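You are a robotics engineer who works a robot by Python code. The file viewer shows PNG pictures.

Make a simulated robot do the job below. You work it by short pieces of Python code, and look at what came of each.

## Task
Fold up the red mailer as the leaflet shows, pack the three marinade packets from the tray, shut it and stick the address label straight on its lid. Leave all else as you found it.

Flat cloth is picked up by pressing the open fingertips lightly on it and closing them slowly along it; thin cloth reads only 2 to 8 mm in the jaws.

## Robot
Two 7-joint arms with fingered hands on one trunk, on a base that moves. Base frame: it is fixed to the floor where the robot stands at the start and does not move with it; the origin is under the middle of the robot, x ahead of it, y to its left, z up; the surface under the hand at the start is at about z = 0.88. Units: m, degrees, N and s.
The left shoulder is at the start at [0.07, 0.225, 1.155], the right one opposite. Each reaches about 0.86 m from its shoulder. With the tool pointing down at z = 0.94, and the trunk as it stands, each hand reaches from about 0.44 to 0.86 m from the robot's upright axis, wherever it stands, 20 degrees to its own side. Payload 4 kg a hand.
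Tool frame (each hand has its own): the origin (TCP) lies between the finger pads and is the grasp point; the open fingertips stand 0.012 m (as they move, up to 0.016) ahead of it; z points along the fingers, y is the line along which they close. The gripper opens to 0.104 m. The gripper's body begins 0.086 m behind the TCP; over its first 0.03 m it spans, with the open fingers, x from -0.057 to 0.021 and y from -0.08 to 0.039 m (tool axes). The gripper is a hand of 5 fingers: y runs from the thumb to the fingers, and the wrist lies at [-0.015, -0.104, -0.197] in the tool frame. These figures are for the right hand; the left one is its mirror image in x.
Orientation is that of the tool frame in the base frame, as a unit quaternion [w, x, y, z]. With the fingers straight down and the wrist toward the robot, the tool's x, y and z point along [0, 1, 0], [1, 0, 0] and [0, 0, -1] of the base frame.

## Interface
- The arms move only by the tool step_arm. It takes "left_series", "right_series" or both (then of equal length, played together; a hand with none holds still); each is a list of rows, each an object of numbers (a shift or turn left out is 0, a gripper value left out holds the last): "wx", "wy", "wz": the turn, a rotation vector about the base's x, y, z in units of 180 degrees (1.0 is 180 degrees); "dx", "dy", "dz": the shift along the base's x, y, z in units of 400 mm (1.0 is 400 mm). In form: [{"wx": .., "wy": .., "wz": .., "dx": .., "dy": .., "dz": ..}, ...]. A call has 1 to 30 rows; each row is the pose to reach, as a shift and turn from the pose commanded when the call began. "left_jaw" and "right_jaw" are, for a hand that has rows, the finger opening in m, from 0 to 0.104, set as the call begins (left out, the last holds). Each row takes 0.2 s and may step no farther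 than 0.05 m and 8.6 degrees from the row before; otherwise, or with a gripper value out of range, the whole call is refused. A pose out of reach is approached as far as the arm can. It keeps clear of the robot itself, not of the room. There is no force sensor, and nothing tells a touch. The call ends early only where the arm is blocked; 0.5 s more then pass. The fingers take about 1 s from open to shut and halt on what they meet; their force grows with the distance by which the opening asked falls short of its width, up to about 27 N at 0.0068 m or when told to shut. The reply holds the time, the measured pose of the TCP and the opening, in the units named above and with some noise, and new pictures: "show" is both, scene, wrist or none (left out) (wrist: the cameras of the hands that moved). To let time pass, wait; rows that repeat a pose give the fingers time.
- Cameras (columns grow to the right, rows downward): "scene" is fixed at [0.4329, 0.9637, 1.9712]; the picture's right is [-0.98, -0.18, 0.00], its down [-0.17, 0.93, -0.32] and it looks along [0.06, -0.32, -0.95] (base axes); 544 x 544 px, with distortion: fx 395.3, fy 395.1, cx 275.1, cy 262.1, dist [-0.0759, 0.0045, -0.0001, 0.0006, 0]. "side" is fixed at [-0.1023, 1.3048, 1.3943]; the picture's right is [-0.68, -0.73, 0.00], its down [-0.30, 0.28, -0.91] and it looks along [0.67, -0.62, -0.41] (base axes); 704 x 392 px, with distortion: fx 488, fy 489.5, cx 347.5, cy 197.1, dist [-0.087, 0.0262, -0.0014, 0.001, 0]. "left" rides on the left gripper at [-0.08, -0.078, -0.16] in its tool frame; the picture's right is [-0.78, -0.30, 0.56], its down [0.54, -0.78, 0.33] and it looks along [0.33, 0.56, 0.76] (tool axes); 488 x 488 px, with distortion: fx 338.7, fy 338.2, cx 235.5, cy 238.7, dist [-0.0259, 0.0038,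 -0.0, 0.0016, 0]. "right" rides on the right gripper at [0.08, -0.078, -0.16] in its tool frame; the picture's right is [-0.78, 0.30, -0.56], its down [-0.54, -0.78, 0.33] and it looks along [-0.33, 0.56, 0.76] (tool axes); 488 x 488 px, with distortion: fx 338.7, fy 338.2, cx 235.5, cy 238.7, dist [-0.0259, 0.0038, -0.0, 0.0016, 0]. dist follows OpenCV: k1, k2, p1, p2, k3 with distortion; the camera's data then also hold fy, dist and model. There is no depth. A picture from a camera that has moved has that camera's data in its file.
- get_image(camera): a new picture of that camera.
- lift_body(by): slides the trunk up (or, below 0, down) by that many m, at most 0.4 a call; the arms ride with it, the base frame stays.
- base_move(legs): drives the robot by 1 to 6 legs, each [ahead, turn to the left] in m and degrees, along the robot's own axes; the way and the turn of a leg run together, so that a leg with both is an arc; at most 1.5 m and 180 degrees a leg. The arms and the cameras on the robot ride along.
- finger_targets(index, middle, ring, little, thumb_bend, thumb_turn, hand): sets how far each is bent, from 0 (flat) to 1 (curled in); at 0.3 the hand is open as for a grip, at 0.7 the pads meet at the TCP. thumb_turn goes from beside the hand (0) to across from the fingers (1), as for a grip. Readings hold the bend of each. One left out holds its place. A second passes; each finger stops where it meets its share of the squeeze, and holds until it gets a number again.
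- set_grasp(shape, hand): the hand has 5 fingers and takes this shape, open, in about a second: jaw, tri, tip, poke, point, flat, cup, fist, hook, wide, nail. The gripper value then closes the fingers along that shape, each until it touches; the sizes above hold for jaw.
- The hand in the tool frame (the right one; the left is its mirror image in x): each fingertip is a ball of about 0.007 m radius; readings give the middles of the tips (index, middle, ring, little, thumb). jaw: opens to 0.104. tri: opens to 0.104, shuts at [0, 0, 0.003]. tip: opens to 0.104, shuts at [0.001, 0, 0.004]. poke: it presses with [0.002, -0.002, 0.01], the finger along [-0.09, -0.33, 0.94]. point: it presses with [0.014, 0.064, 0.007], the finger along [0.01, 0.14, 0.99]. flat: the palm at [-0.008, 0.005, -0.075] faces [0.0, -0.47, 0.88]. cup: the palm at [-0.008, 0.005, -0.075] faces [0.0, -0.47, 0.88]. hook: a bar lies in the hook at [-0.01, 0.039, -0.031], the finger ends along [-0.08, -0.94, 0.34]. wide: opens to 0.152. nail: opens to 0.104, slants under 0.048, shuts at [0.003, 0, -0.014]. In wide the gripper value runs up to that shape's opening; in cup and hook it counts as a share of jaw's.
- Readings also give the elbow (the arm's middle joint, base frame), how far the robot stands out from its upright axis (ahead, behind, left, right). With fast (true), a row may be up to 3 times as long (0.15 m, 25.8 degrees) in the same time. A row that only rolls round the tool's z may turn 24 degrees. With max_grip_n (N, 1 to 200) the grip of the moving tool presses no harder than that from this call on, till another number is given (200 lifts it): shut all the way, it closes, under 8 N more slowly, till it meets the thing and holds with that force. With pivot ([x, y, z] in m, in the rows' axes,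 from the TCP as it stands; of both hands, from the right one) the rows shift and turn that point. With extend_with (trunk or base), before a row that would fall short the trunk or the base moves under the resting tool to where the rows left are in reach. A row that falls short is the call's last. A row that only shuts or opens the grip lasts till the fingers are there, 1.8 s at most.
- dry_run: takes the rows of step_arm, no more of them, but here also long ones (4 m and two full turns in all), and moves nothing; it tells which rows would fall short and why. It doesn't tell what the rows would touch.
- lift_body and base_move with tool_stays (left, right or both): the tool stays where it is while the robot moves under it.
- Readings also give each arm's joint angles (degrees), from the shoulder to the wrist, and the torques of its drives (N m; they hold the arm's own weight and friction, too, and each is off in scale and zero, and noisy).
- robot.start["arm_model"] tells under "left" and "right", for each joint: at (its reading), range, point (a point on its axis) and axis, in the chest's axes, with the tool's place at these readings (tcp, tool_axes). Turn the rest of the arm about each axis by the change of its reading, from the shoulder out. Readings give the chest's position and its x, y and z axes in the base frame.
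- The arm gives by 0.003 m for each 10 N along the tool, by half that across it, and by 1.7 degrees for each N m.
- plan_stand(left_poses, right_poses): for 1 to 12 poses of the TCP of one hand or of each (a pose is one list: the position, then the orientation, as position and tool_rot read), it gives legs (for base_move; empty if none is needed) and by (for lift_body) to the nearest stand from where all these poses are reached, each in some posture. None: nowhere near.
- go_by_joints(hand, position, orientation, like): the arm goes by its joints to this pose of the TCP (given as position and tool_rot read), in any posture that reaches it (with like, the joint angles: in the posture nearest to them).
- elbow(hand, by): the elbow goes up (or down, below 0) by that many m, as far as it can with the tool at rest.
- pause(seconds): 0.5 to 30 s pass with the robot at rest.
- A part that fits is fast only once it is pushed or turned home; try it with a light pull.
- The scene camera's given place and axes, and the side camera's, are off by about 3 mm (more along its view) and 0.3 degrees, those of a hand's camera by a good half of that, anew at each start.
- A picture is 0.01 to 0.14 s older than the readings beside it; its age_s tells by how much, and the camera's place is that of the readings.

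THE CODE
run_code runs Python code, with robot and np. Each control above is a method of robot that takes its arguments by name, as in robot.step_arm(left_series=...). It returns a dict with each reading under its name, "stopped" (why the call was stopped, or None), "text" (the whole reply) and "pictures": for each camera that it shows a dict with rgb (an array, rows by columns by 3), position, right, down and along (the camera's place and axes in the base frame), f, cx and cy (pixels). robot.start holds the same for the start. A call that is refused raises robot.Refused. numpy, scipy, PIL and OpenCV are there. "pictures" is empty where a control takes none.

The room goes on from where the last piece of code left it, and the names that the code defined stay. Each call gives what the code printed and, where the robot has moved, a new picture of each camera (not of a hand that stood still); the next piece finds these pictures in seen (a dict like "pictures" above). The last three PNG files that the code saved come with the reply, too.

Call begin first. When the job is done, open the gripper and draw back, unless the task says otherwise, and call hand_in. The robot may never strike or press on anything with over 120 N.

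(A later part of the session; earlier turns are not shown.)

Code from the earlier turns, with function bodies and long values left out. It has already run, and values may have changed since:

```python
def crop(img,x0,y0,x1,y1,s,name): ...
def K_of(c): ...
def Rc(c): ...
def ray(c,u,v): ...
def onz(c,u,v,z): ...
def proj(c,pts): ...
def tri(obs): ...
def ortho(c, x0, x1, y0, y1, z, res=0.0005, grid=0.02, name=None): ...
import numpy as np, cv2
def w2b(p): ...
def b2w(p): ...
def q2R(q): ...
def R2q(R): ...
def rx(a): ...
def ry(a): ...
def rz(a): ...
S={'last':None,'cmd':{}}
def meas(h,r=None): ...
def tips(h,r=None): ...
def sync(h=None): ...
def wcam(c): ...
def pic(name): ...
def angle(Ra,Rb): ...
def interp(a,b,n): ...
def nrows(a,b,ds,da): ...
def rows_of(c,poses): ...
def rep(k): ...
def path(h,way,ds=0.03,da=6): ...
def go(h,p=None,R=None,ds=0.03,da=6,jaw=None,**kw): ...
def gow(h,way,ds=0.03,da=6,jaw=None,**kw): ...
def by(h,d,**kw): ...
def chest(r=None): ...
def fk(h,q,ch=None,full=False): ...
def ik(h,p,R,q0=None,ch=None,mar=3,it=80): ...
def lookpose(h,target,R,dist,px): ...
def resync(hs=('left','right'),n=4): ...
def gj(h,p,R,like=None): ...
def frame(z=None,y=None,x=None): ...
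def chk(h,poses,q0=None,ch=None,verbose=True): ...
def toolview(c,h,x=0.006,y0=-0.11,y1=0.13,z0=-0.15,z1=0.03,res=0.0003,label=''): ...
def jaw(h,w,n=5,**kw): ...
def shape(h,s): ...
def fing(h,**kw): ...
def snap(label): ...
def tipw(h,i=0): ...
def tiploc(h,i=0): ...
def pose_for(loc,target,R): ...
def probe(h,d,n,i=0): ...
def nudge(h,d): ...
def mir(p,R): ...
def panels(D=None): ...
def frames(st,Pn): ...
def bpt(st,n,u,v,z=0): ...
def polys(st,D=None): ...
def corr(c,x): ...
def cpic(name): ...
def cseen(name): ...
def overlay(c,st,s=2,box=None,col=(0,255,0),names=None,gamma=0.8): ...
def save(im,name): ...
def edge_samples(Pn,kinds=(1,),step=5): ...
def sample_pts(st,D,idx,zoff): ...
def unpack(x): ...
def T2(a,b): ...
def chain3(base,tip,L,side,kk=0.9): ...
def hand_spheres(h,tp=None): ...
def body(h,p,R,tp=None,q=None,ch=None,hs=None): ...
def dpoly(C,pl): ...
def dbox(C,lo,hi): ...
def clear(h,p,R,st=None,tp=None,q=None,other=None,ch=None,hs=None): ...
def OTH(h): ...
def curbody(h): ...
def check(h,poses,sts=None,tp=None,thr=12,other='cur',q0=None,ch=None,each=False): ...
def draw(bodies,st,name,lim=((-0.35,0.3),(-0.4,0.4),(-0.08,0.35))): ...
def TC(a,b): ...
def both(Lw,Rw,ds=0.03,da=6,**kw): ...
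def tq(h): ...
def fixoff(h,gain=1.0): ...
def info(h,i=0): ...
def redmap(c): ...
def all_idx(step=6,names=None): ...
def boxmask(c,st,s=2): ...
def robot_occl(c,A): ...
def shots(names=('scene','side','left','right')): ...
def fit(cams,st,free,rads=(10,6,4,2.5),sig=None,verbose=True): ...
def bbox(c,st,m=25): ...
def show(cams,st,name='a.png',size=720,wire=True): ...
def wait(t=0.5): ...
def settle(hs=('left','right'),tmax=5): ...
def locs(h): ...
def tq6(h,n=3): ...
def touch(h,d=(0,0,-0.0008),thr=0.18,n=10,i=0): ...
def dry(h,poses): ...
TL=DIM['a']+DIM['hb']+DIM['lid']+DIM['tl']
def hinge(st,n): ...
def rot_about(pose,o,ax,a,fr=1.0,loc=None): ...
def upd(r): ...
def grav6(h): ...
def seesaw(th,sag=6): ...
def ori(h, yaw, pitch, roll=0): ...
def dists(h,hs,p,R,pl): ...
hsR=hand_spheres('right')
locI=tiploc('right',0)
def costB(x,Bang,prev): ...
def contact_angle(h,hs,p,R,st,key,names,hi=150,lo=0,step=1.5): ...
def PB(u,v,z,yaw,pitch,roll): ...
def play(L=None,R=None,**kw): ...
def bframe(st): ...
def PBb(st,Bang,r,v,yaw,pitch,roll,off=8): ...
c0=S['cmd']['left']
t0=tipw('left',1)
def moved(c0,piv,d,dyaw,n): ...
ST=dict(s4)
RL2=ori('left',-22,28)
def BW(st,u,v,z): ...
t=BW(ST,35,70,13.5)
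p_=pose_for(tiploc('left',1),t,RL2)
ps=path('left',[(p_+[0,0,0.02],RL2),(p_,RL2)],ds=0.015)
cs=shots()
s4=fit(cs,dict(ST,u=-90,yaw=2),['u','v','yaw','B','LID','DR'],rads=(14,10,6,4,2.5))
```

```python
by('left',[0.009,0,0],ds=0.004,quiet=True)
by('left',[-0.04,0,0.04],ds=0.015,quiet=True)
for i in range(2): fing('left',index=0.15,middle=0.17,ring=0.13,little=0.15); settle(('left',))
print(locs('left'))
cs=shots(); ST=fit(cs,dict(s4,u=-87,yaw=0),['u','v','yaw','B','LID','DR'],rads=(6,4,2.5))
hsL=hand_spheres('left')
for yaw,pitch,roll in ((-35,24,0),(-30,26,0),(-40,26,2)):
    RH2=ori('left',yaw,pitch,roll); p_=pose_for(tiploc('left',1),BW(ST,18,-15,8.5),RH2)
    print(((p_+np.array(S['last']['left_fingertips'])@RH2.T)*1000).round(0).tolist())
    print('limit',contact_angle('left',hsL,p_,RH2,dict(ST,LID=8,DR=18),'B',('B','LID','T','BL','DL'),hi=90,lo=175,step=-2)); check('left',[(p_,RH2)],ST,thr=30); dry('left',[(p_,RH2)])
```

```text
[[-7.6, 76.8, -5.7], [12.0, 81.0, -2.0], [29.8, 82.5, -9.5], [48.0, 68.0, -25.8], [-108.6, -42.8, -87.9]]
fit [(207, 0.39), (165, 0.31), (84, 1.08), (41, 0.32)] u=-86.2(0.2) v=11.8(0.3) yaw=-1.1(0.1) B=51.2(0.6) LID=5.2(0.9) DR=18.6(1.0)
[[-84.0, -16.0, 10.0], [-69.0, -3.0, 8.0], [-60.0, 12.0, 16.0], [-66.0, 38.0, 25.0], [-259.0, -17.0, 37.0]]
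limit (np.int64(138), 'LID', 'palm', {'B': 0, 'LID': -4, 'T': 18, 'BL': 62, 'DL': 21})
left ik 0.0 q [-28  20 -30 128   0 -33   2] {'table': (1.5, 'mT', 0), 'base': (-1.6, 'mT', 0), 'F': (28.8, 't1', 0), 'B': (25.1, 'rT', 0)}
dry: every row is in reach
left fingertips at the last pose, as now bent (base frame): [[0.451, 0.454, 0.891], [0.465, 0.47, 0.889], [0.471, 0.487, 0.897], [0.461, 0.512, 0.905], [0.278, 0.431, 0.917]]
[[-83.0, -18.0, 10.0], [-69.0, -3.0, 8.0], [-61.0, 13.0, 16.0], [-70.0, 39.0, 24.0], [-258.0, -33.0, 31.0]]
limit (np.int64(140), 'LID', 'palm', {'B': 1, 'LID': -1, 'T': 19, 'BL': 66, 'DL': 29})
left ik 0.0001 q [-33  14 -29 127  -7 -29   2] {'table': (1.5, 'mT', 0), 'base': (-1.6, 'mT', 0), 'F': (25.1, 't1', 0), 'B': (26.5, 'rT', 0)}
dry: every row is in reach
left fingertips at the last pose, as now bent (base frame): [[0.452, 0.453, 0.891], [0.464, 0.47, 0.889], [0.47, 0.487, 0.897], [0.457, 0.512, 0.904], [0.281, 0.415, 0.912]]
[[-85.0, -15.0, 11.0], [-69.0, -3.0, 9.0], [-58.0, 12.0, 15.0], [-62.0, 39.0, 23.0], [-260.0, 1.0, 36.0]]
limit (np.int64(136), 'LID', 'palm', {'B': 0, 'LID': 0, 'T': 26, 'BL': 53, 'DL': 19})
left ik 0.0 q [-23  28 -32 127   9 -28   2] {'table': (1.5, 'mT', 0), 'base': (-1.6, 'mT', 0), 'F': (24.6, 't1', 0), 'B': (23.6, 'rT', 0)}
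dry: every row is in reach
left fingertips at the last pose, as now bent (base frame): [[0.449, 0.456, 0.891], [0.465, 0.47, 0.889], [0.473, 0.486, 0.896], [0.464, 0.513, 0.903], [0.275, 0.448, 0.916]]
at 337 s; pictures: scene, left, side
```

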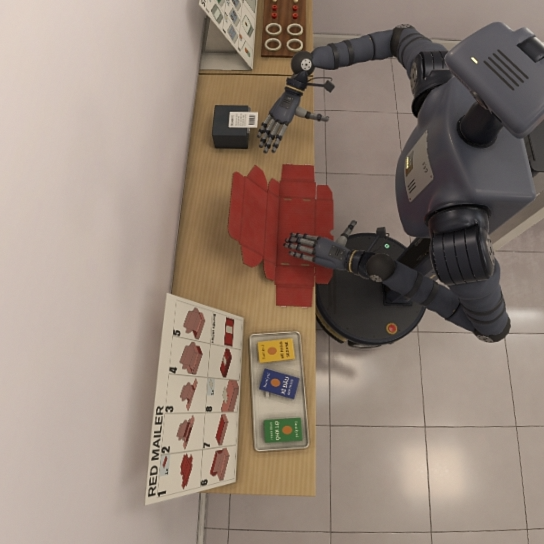

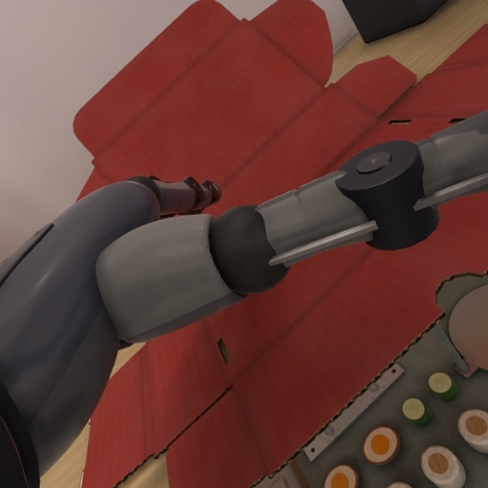

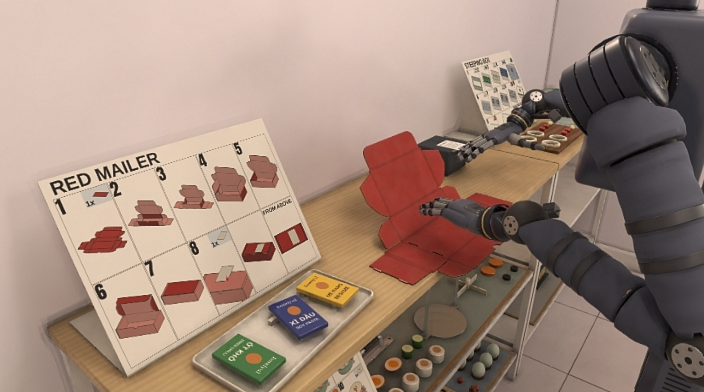

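```python
RH2=ori('left',-35,24,-3); p_=pose_for(tiploc('left',1),BW(ST,20,-20,8.5),RH2)
gow('left',[(p_+[0,0,0.02],RH2)],ds=0.015); go('left',p_+[0,0,-0.012],ds=0.004); info('left',1); print((tips('left')*1000).round(0).tolist())
def PBx(st,u,v,z,yaw,pitch,roll):
    Rb,tb=bframe(st); R_=Rb@ori('right',yaw,pitch,roll); return pose_for(locI,BW(st,u,v,z),R_),R_
ps=path('right',[PBx(ST,118,-150,50,78,14,3),PBx(ST,125,-90,42,86,14,0),PBx(ST,130,-35,40,92,14,-2)],ds=0.012); check('right',ps,ST,thr=20,each=True)
```

```text
left p [-133.1   24.9   -6.8] err [-0.7 -0.2  0.1] ang [-0.2  0.  -0. ] w 0.1618 q [-28  18 -31 132  -3 -38   0]
left p [-130.8   24.7  -32.8] err [ 1.6 -0.4  6.1] ang [-1.1 -1.4  0.2] w 0.1622 q [-29  18 -30 126  -4 -30   0]
left tip [-64.5 -10.6   6.3] loc [10.7 84.  -2.3] err [ 1.6 -0.4  6.1] tq [-3.26  2.83 -1.49  1.63  0.12 -0.79 -0.12]
[[-80.0, -24.0, 11.0], [-64.0, -11.0, 6.0], [-57.0, 7.0, 13.0], [-64.0, 33.0, 22.0], [-257.0, -23.0, 22.0]]
0 0.0 {}
1 0.0 {}
2 0.0 {}
3 0.0 {}
4 0.0 {}
5 0.0 {}
6 0.0 {'disp': (19.8, 'palm'), 'label': (17.7, 'palm')}
7 0.0 {'disp': (15.2, 'palm'), 'label': (14.0, 'palm')}
8 0.0 {'disp': (9.9, 'palm'), 'label': (11.2, 'palm')}
9 0.0 {'disp': (10.7, 'palm'), 'label': (11.5, 'palm'), 'DR': (16.8, 'i2')}
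10 0.0 {'disp': (11.8, 'palm'), 'label': (10.8, 'wr'), 'DR': (13.0, 'i2')}
11 0.0 {'disp': (11.6, 'palm'), 'label': (10.1, 'wr'), 'LID': (19.7, 'i3'), 'DR': (11.3, 'i2')}
12 0.0 {'disp': (11.5, 'palm'), 'label': (12.2, 'wr'), 'LID': (14.2, 'i3'), 'DR': (10.0, 'i2')}
13 0.0 {'disp': (13.1, 'wr'), 'label': (16.7, 'wr'), 'LID': (11.1, 'i2'), 'DR': (8.7, 'i2')}
14 0.0002 {'disp': (10.9, 'wr'), 'LID': (8.4, 'i2'), 'DR': (7.4, 'i2')}
15 0.0 {'disp': (12.7, 'wr'), 'LID': (5.5, 'i2'), 'DR': (5.5, 'i2')}
16 0.0 {'disp': (17.4, 'wr'), 'LID': (6.1, 'i1'), 'DR': (6.1, 'i1')}
17 0.0 {'LID': (7.1, 'i1'), 'DR': (7.3, 'i1')}
18 0.0 {'LID': (8.5, 'i1'), 'DR': (8.6, 'palm')}
19 0.0 {'LID': (9.7, 'palm'), 'DR': (7.2, 'palm')}
right ik 0.0002 q [ 33  29 -36  79  87 -73 -73] {'disp': (9.9, 'palm', 8), 'label': (10.1, 'wr', 11), 'LID': (5.5, 'i2', 15), 'DR': (5.5, 'i2', 15)}
at 341 s; pictures: scene, left, side
```

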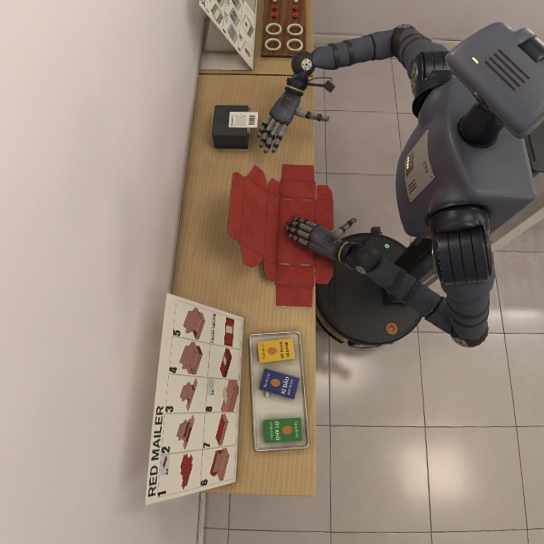

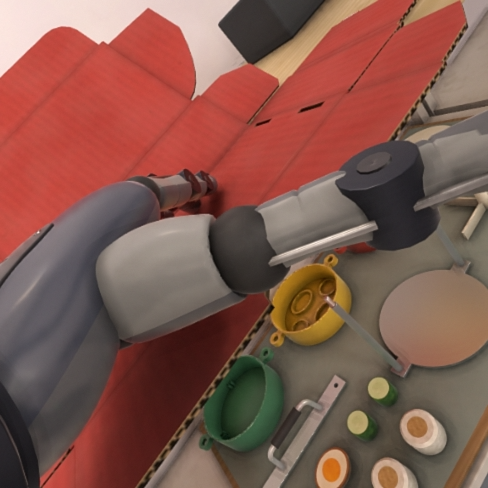

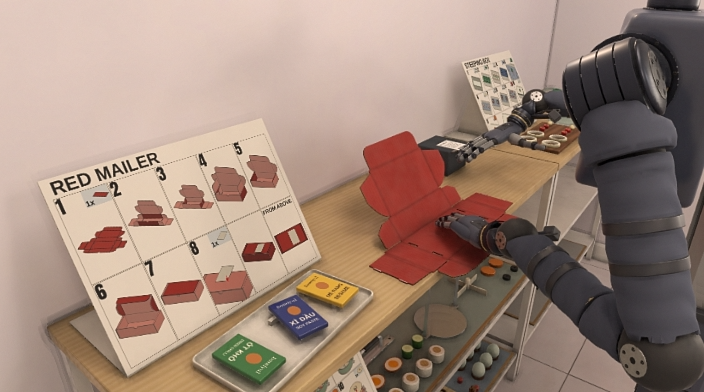

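```python
fing('left',index=0.21,ring=0.2); settle(('left',)); info('left',1); print((tips('left')*1000).round(0).tolist())
ps=path('right',[PBx(ST,114,-150,54,77,13,3),PBx(ST,125,-90,44,85,13,0),PBx(ST,130,-35,40,92,14,-2)],ds=0.012); play(R=ps)
wayB=[(52,76,-35,97,16,-2),(65,70,-35,98,17,-1),(80,63,-35,96,17,0),(95,56,-35,92,17,0)]
play(R=path('right',[PBb(ST,*w) for w in wayB],ds=0.005,da=3)); info('right'); info('left',1)
cs=shots(); s4=fit(cs,dict(ST,B=92,LID=6),['u','v','yaw','B','LID','DR'],rads=(10,6,4,2.5))
if abs(s4['yaw']-ST['yaw'])<6 and abs(s4['u']-ST['u'])<12:
    s4['z']=1.5
    wayB=[(110,52,-35,90,16,0),(122,50,-35,88,15,0),(133,50,-35,88,15,0)]
    ps=path('right',[PBb(s4,*w) for w in wayB],ds=0.004,da=3); check('right',ps,None)
    play(R=ps); info('right'); info('left',1)
    cs=shots(); s4=fit(cs,dict(s4,B=128,LID=5),['u','v','yaw','B','LID','DR'],rads=(10,6,4,2.5))
show(cs,s4)
```

```text
left tip [-67.9 -10.1   7.8] loc [11.2 80.8 -1.2] err [ 0.4 -1.5  9.2] tq [-4.15  3.56 -1.01 -0.27 -0.17 -1.59 -0.27]
[[-84.0, -21.0, 8.0], [-68.0, -10.0, 8.0], [-63.0, 8.0, 8.0], [-65.0, 32.0, 26.0], [-259.0, -23.0, 25.0]]
right p [  57.4 -112.3   -8.1] err [-1.   0.1 -1.7] ang [-0.1 -0.3 -0.2] w 0.1684 q [ 33  28 -35  80  87 -73 -73]
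right p [ -13.3 -107.1    7.8] err [0.5 1.5 0.4] ang [ 0.4  0.1 -0.4] w 0.1699 q [ 22  35 -32  96  89 -71 -66]
right tip [-22.6 -23.   62.2] loc [  8.6  96.6 -26.7] err [0.5 1.5 0.4] tq [ 9.83  3.18  2.89  6.38  0.26 -0.46  0.03]
left tip [-65.6  -9.6   8.3] loc [11.2 81.2 -0.9] err [ 2.3 -0.7  9.7] tq [-3.56  3.59 -1.15 -0.5  -0.13 -1.68 -0.26]
fit [(229, 0.95), (178, 0.37), (43, 1.54), (110, 0.51)] u=-86.7(0.2) v=11.1(0.4) yaw=-1.1(0.1) B=90.6(0.5) LID=7.1(0.7) DR=18.5(0.4)
right ik 0.0001 q [ 15  39 -32 105  84 -66 -60] {}
right p [ -51.2 -109.4   -3.3] err [0.5 1.9 0.8] ang [ 0.6  0.  -0.3] w 0.171 q [ 15  39 -32 105  85 -64 -60]
right tip [-54.1 -20.7  50.3] loc [  8.2  99.6 -27.8] err [0.5 1.9 0.8] tq [ 7.34  4.43  2.06  6.4   0.08 -0.82  0.02]
left tip [-67.  -10.6  10.5] loc [11.7 83.6 -5.2] err [ 0.5 -1.5  7.3] tq [-2.21  3.71 -1.13  1.19 -0.03 -1.18 -0.25]
fit [(147, 0.49), (180, 0.6), (35, 1.73), (62, 0.81)] u=-86.8(0.2) v=10.8(0.5) yaw=-1.0(0.1) B=120.8(0.4) LID=7.8(0.6) DR=21.8(1.5)
at 359 s; pictures: scene, right, side, a.png
```

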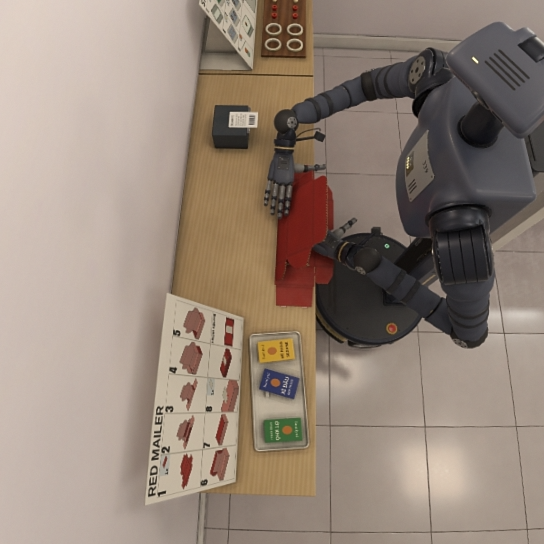

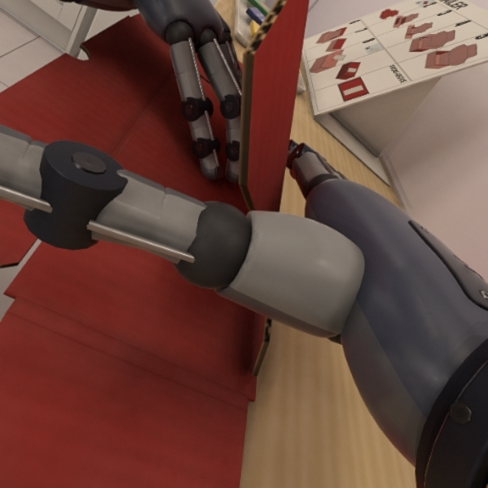

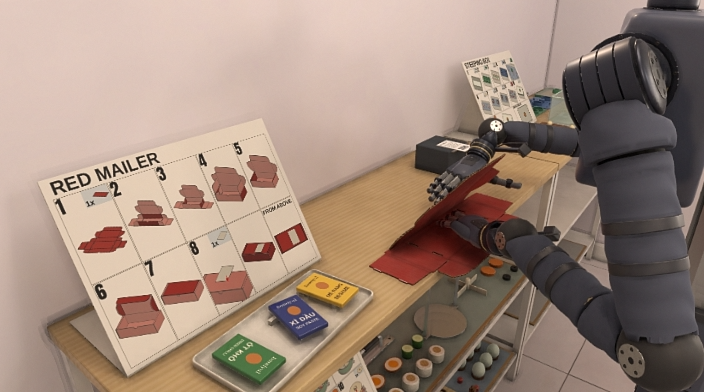

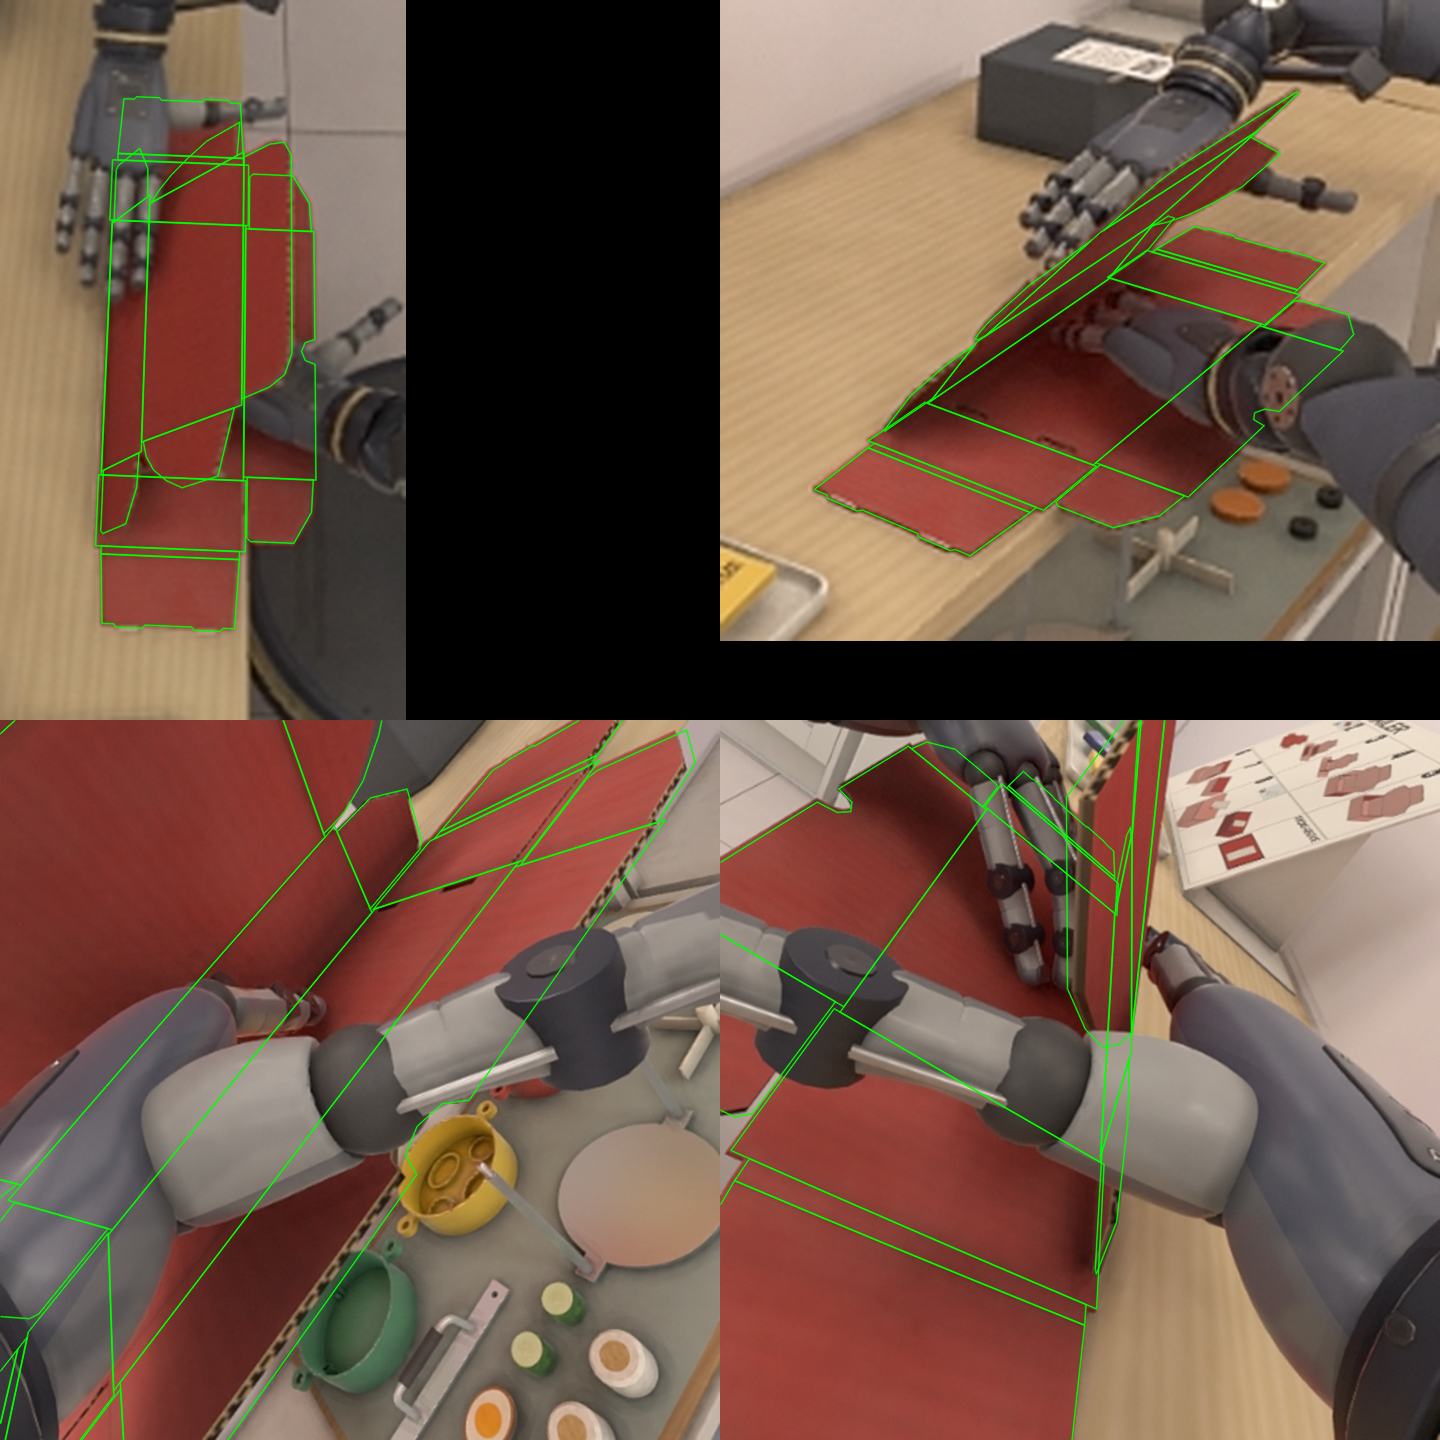

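```python
for i in range(4):
    print(tq('right')[4:],tiploc('right')*1000); wait(4)
ST=dict(s4)
wayB=[(110,52,-35,90,16,0),(90,56,-35,92,17,0),(62,66,-35,96,17,-1)]
play(R=path('right',[PBb(ST,*w) for w in wayB],ds=0.008,da=3)); wait(1); info('right')
cs=shots(); s4=fit(cs,dict(ST,B=80,LID=6),['u','v','yaw','B','LID','DR'],rads=(14,10,6,4,2.5)); show(cs,s4)
```

```text
[ 0.08 -0.82  0.02] [  8.2  99.6 -27.8]
[ 0.13 -0.48  0.08] [  9.3  98.9 -27.8]
[ 0.18 -0.48  0.05] [  9.3  98.9 -27.8]
[ 0.25 -0.41  0.05] [  8.9  98.4 -28.6]
right p [  26.4 -107.1    4.4] err [-1.2  1.8 -1.3] ang [ 0.  -0.3 -0.1] w 0.1686 q [ 30  31 -35  84  92 -76 -74]
right tip [  6.7 -23.   56.3] loc [ 10.9  96.9 -24.8] err [-1.5  1.9 -1.2] tq [12.79  2.09  4.    6.45  0.67  0.05  0.3 ]
fit [(523, 0.28), (95, 0.46), (35, 1.85), (6, 0.19)] u=-86.3(0.2) v=11.1(0.5) yaw=-1.2(0.1) B=90.1(0.3) LID=0.6(0.5) DR=62.4(11.8)
at 379 s; pictures: scene, right, side, a.png
```

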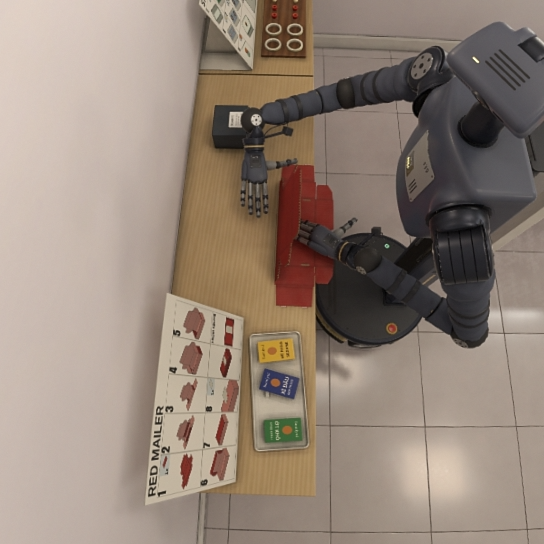

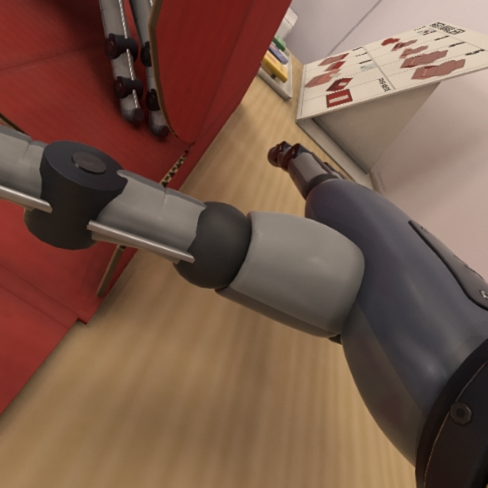

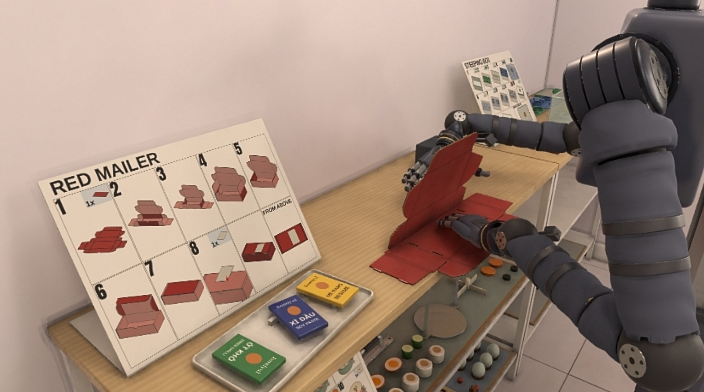

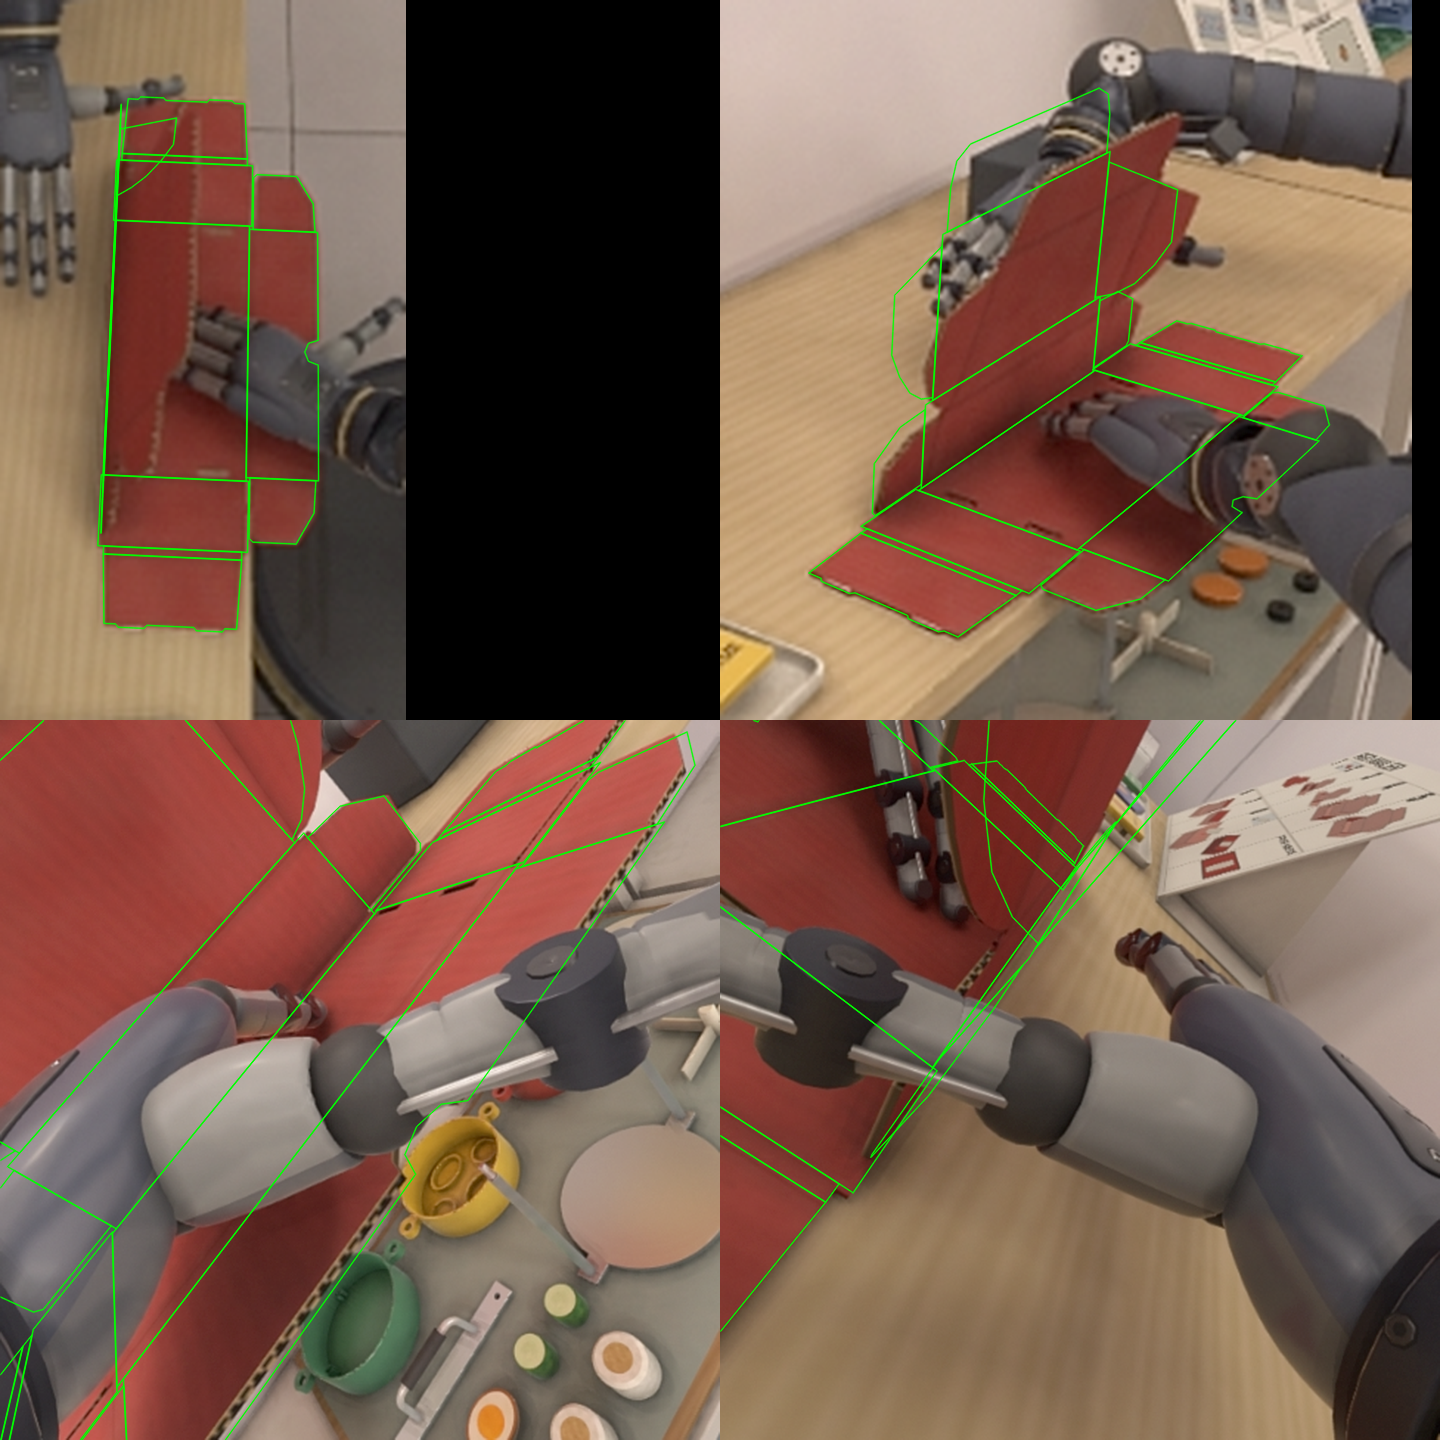

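```python
s4=fit(cs,dict(ST,B=101,LID=7,DR=19),['u','v','yaw','B','LID','DR'],rads=(8,6,4,2.5))
for i in range(3):
    wait(10); cs=shots(); s4=fit(cs,s4,['B','LID'],rads=(4,2.5))
show(cs,s4)
```

```text
fit [(212, 0.34), (165, 0.54), (40, 1.91), (106, 0.46)] u=-86.1(0.2) v=11.1(0.5) yaw=-1.1(0.1) B=100.3(0.6) LID=7.0(0.8) DR=19.7(1.6)
fit [(214, 0.35), (167, 0.51), (50, 0.61), (102, 0.36)] B=100.5(0.5) LID=6.8(0.7)
fit [(214, 0.37), (168, 0.56), (49, 0.74), (102, 0.34)] B=100.5(0.5) LID=6.8(0.7)
fit [(213, 0.37), (166, 0.53), (46, 2.03), (106, 0.38)] B=100.3(0.5) LID=7.0(0.7)
at 409 s; pictures: scene, side, a.png
```

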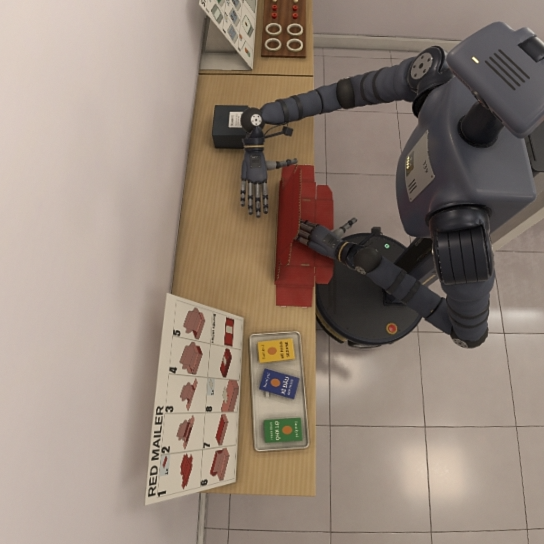

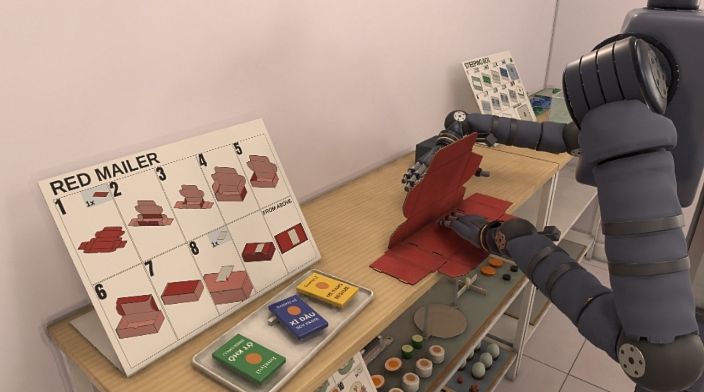

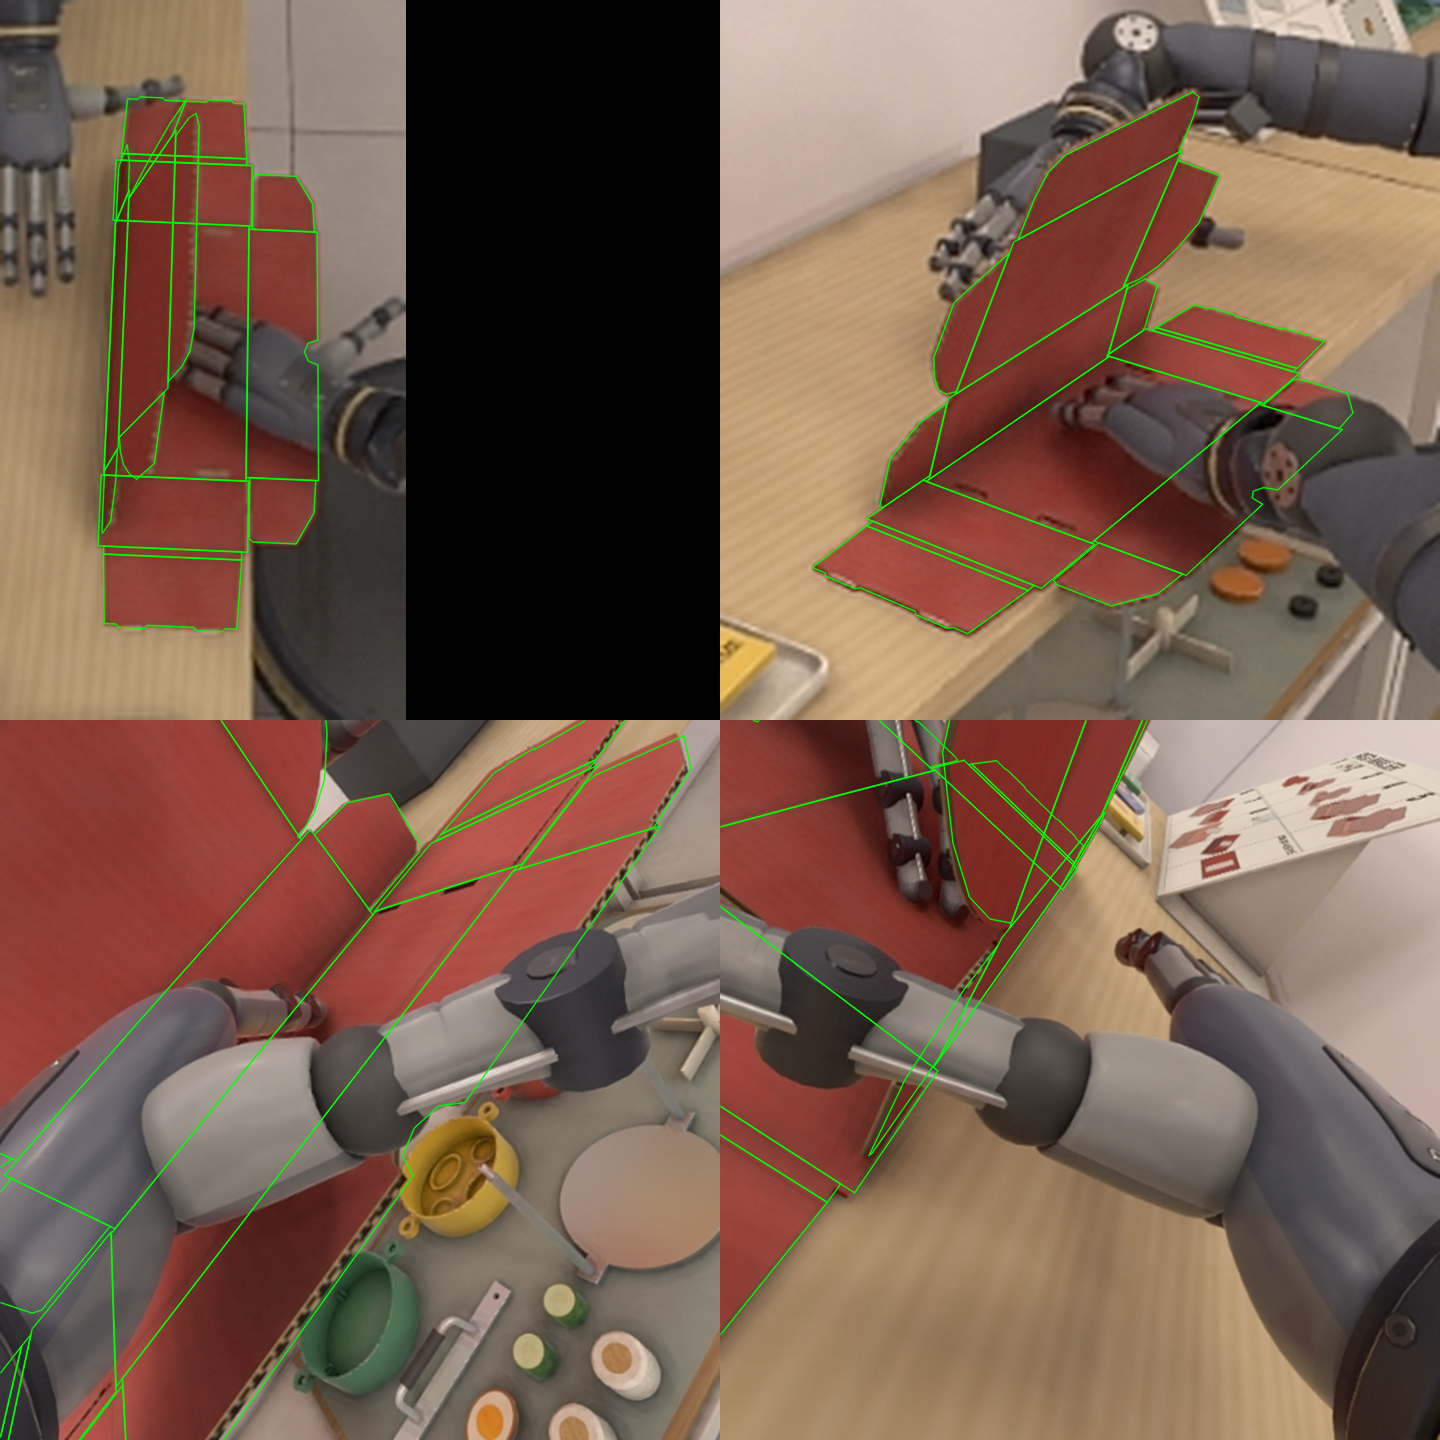

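```python
ST=dict(s4)
Rf=ori('right',55,25,0); locM=tiploc('right',1)
tgt=bpt(ST,'T',TL-22,-25,16); print(tgt)
ps=path('right',[PBx(ST,100,-175,90,80,14,0),(pose_for(locM,[-0.08,-0.2,0.17],Rf),Rf),(pose_for(locM,[tgt[0]-0.02,-0.15,tgt[2]],Rf),Rf),(pose_for(locM,tgt,Rf),Rf)],ds=0.025)
check('right',ps,ST,thr=20); dry('right',ps)
```

```text
[-0.0966 -0.0138  0.1861]
right ik 0.0386 q [-17  -9  10 141  57 -95 -51] {'LID': (15.4, 'rT', 22), 'T': (-7.5, 'lT', 22)}
dry: right hand would fall short: row 17, 18, 19, 20, 21, 22, 23 (row 17: joint 4 at its end (1 is at the shoulder); short by 0.006 m and 0.0 degrees; the last pose is in reach with the trunk moved by 0.05 m; with extend_with the robot looks for a place from which the rows are in reach)
right fingertips at the last pose, as now bent (base frame): [[0.413, 0.458, 1.065], [0.437, 0.458, 1.064], [0.453, 0.439, 1.064], [0.461, 0.407, 1.066], [0.257, 0.362, 1.063]]
at 409 s; pictures: scene, side
```

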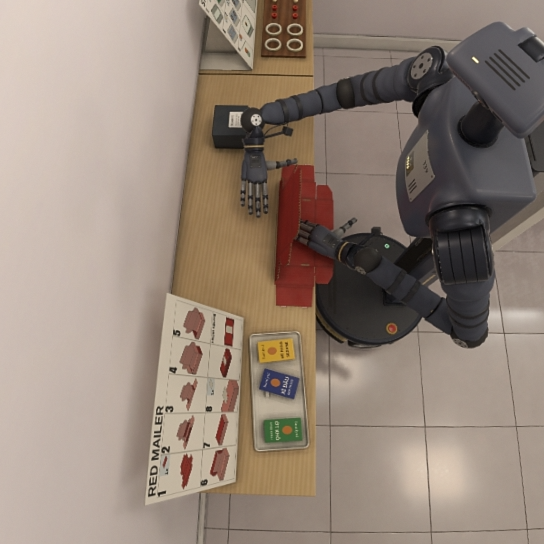

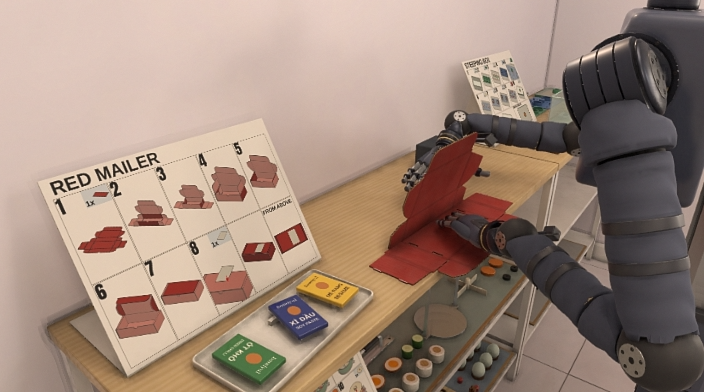

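```python
Rf=ori('right',78,27,0)
tgt=bpt(ST,'T',TL-25,-15,50); print(tgt)
ps=path('right',[PBx(ST,100,-175,90,80,14,0),(pose_for(locM,[-0.05,-0.19,0.165],Rf),Rf),(pose_for(locM,[tgt[0],-0.16,tgt[2]],Rf),Rf),(pose_for(locM,tgt,Rf),Rf)],ds=0.025)
w,b,q=check('right',ps,ST,thr=20); dry('right',ps)
pp=path('right',[(pose_for(locM,tgt,Rf),Rf)])[-1]
for d in (0.06,0.1,0.13): print(d,contact_angle('right',hsR,pp[0]+[d,0,0.008],Rf,dict(ST,LID=-8),'B',('B','LID','T','DR'),hi=50,lo=120,step=-2))
```

```text
[-0.128  -0.0032  0.1732]
right ik 0.0 q [ -5  52 -22 138  82 -47 -40] {'LID': (12.0, 'lT', 20), 'T': (7.1, 'lT', 21), 'DR': (17.7, 'lT', 20)}
dry: every row is in reach
right fingertips at the last pose, as now bent (base frame): [[0.382, 0.454, 1.052], [0.405, 0.464, 1.052], [0.426, 0.452, 1.051], [0.446, 0.426, 1.052], [0.276, 0.305, 1.045]]
0.06 (np.int64(94), 'T', 'lT', {'B': 112, 'LID': 5, 'T': -2, 'DR': 25})
0.1 (np.int64(82), 'T', 'lT', {'B': 113, 'LID': 8, 'T': -3, 'DR': 25})
0.13 (np.int64(74), 'T', 'lT', {'B': 114, 'LID': 15, 'T': -5, 'DR': 30})
at 409 s; pictures: scene, side
```

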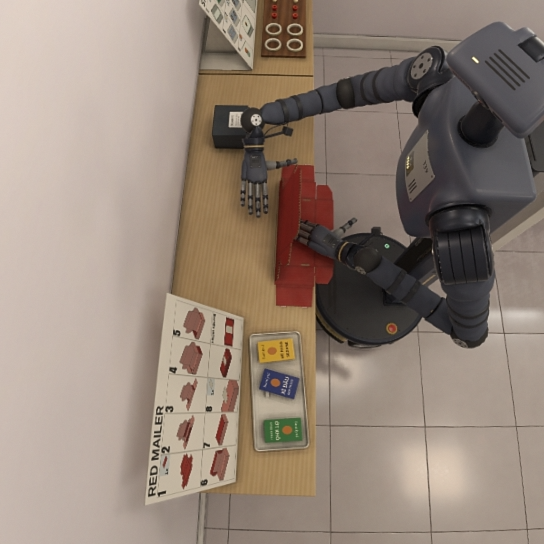

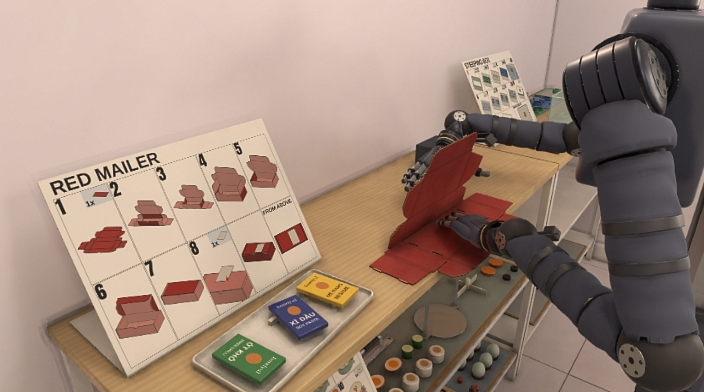

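```python
play(R=ps)
by('right',[0.10,0,0.004],ds=0.008); wait(1.5)
cs=shots(); s4=fit(cs,dict(ST,B=84,LID=-6),['u','v','yaw','B','LID','T'],rads=(10,6,4,2.5)); info('right')
by('right',[-0.09,0,-0.004],ds=0.012); wait(1)
cs=shots(); s4=fit(cs,dict(ST,B=95,LID=3),['u','v','yaw','B','LID','T'],rads=(10,6,4,2.5)); show(cs,s4)
```

```text
right p [-158.2  -80.4  105.6] err [-1.7  3.5 -1. ] ang [-0.1 -0.1 -0. ] w 0.1686 q [ -6  50 -20 138  81 -49 -40]
right p [-58.8 -83.4 109.4] err [-2.3  0.5 -1.2] ang [ 0.  -0.3 -0. ] w 0.1686 q [ 13  43 -25 121  88 -57 -44]
fit [(153, 0.35), (177, 0.44), (60, 1.01), (80, 1.2)] u=-86.4(0.3) v=11.2(0.4) yaw=-1.0(0.1) B=75.3(0.8) LID=1.3(1.3) T=2.3(1.5)
right tip [-53.9  -7.9 175.4] loc [ 10.9  96.9 -24.8] err [-2.2  0.3 -1.4] tq [8.73 3.53 4.14 6.23 0.26 0.62 0.29]
right p [-145.9  -82.7  105.8] err [ 0.6  1.2 -0.8] ang [ 0.  -0.2 -0. ] w 0.1686 q [ -4  50 -21 136  82 -50 -41]
fit [(367, 0.57), (188, 0.74), (53, 0.37), (61, 1.02)] u=-86.6(0.3) v=10.8(0.4) yaw=-0.8(0.1) B=80.0(0.5) LID=11.0(0.7) T=-1.2(0.8)
at 422 s; pictures: scene, right, side, a.png
```

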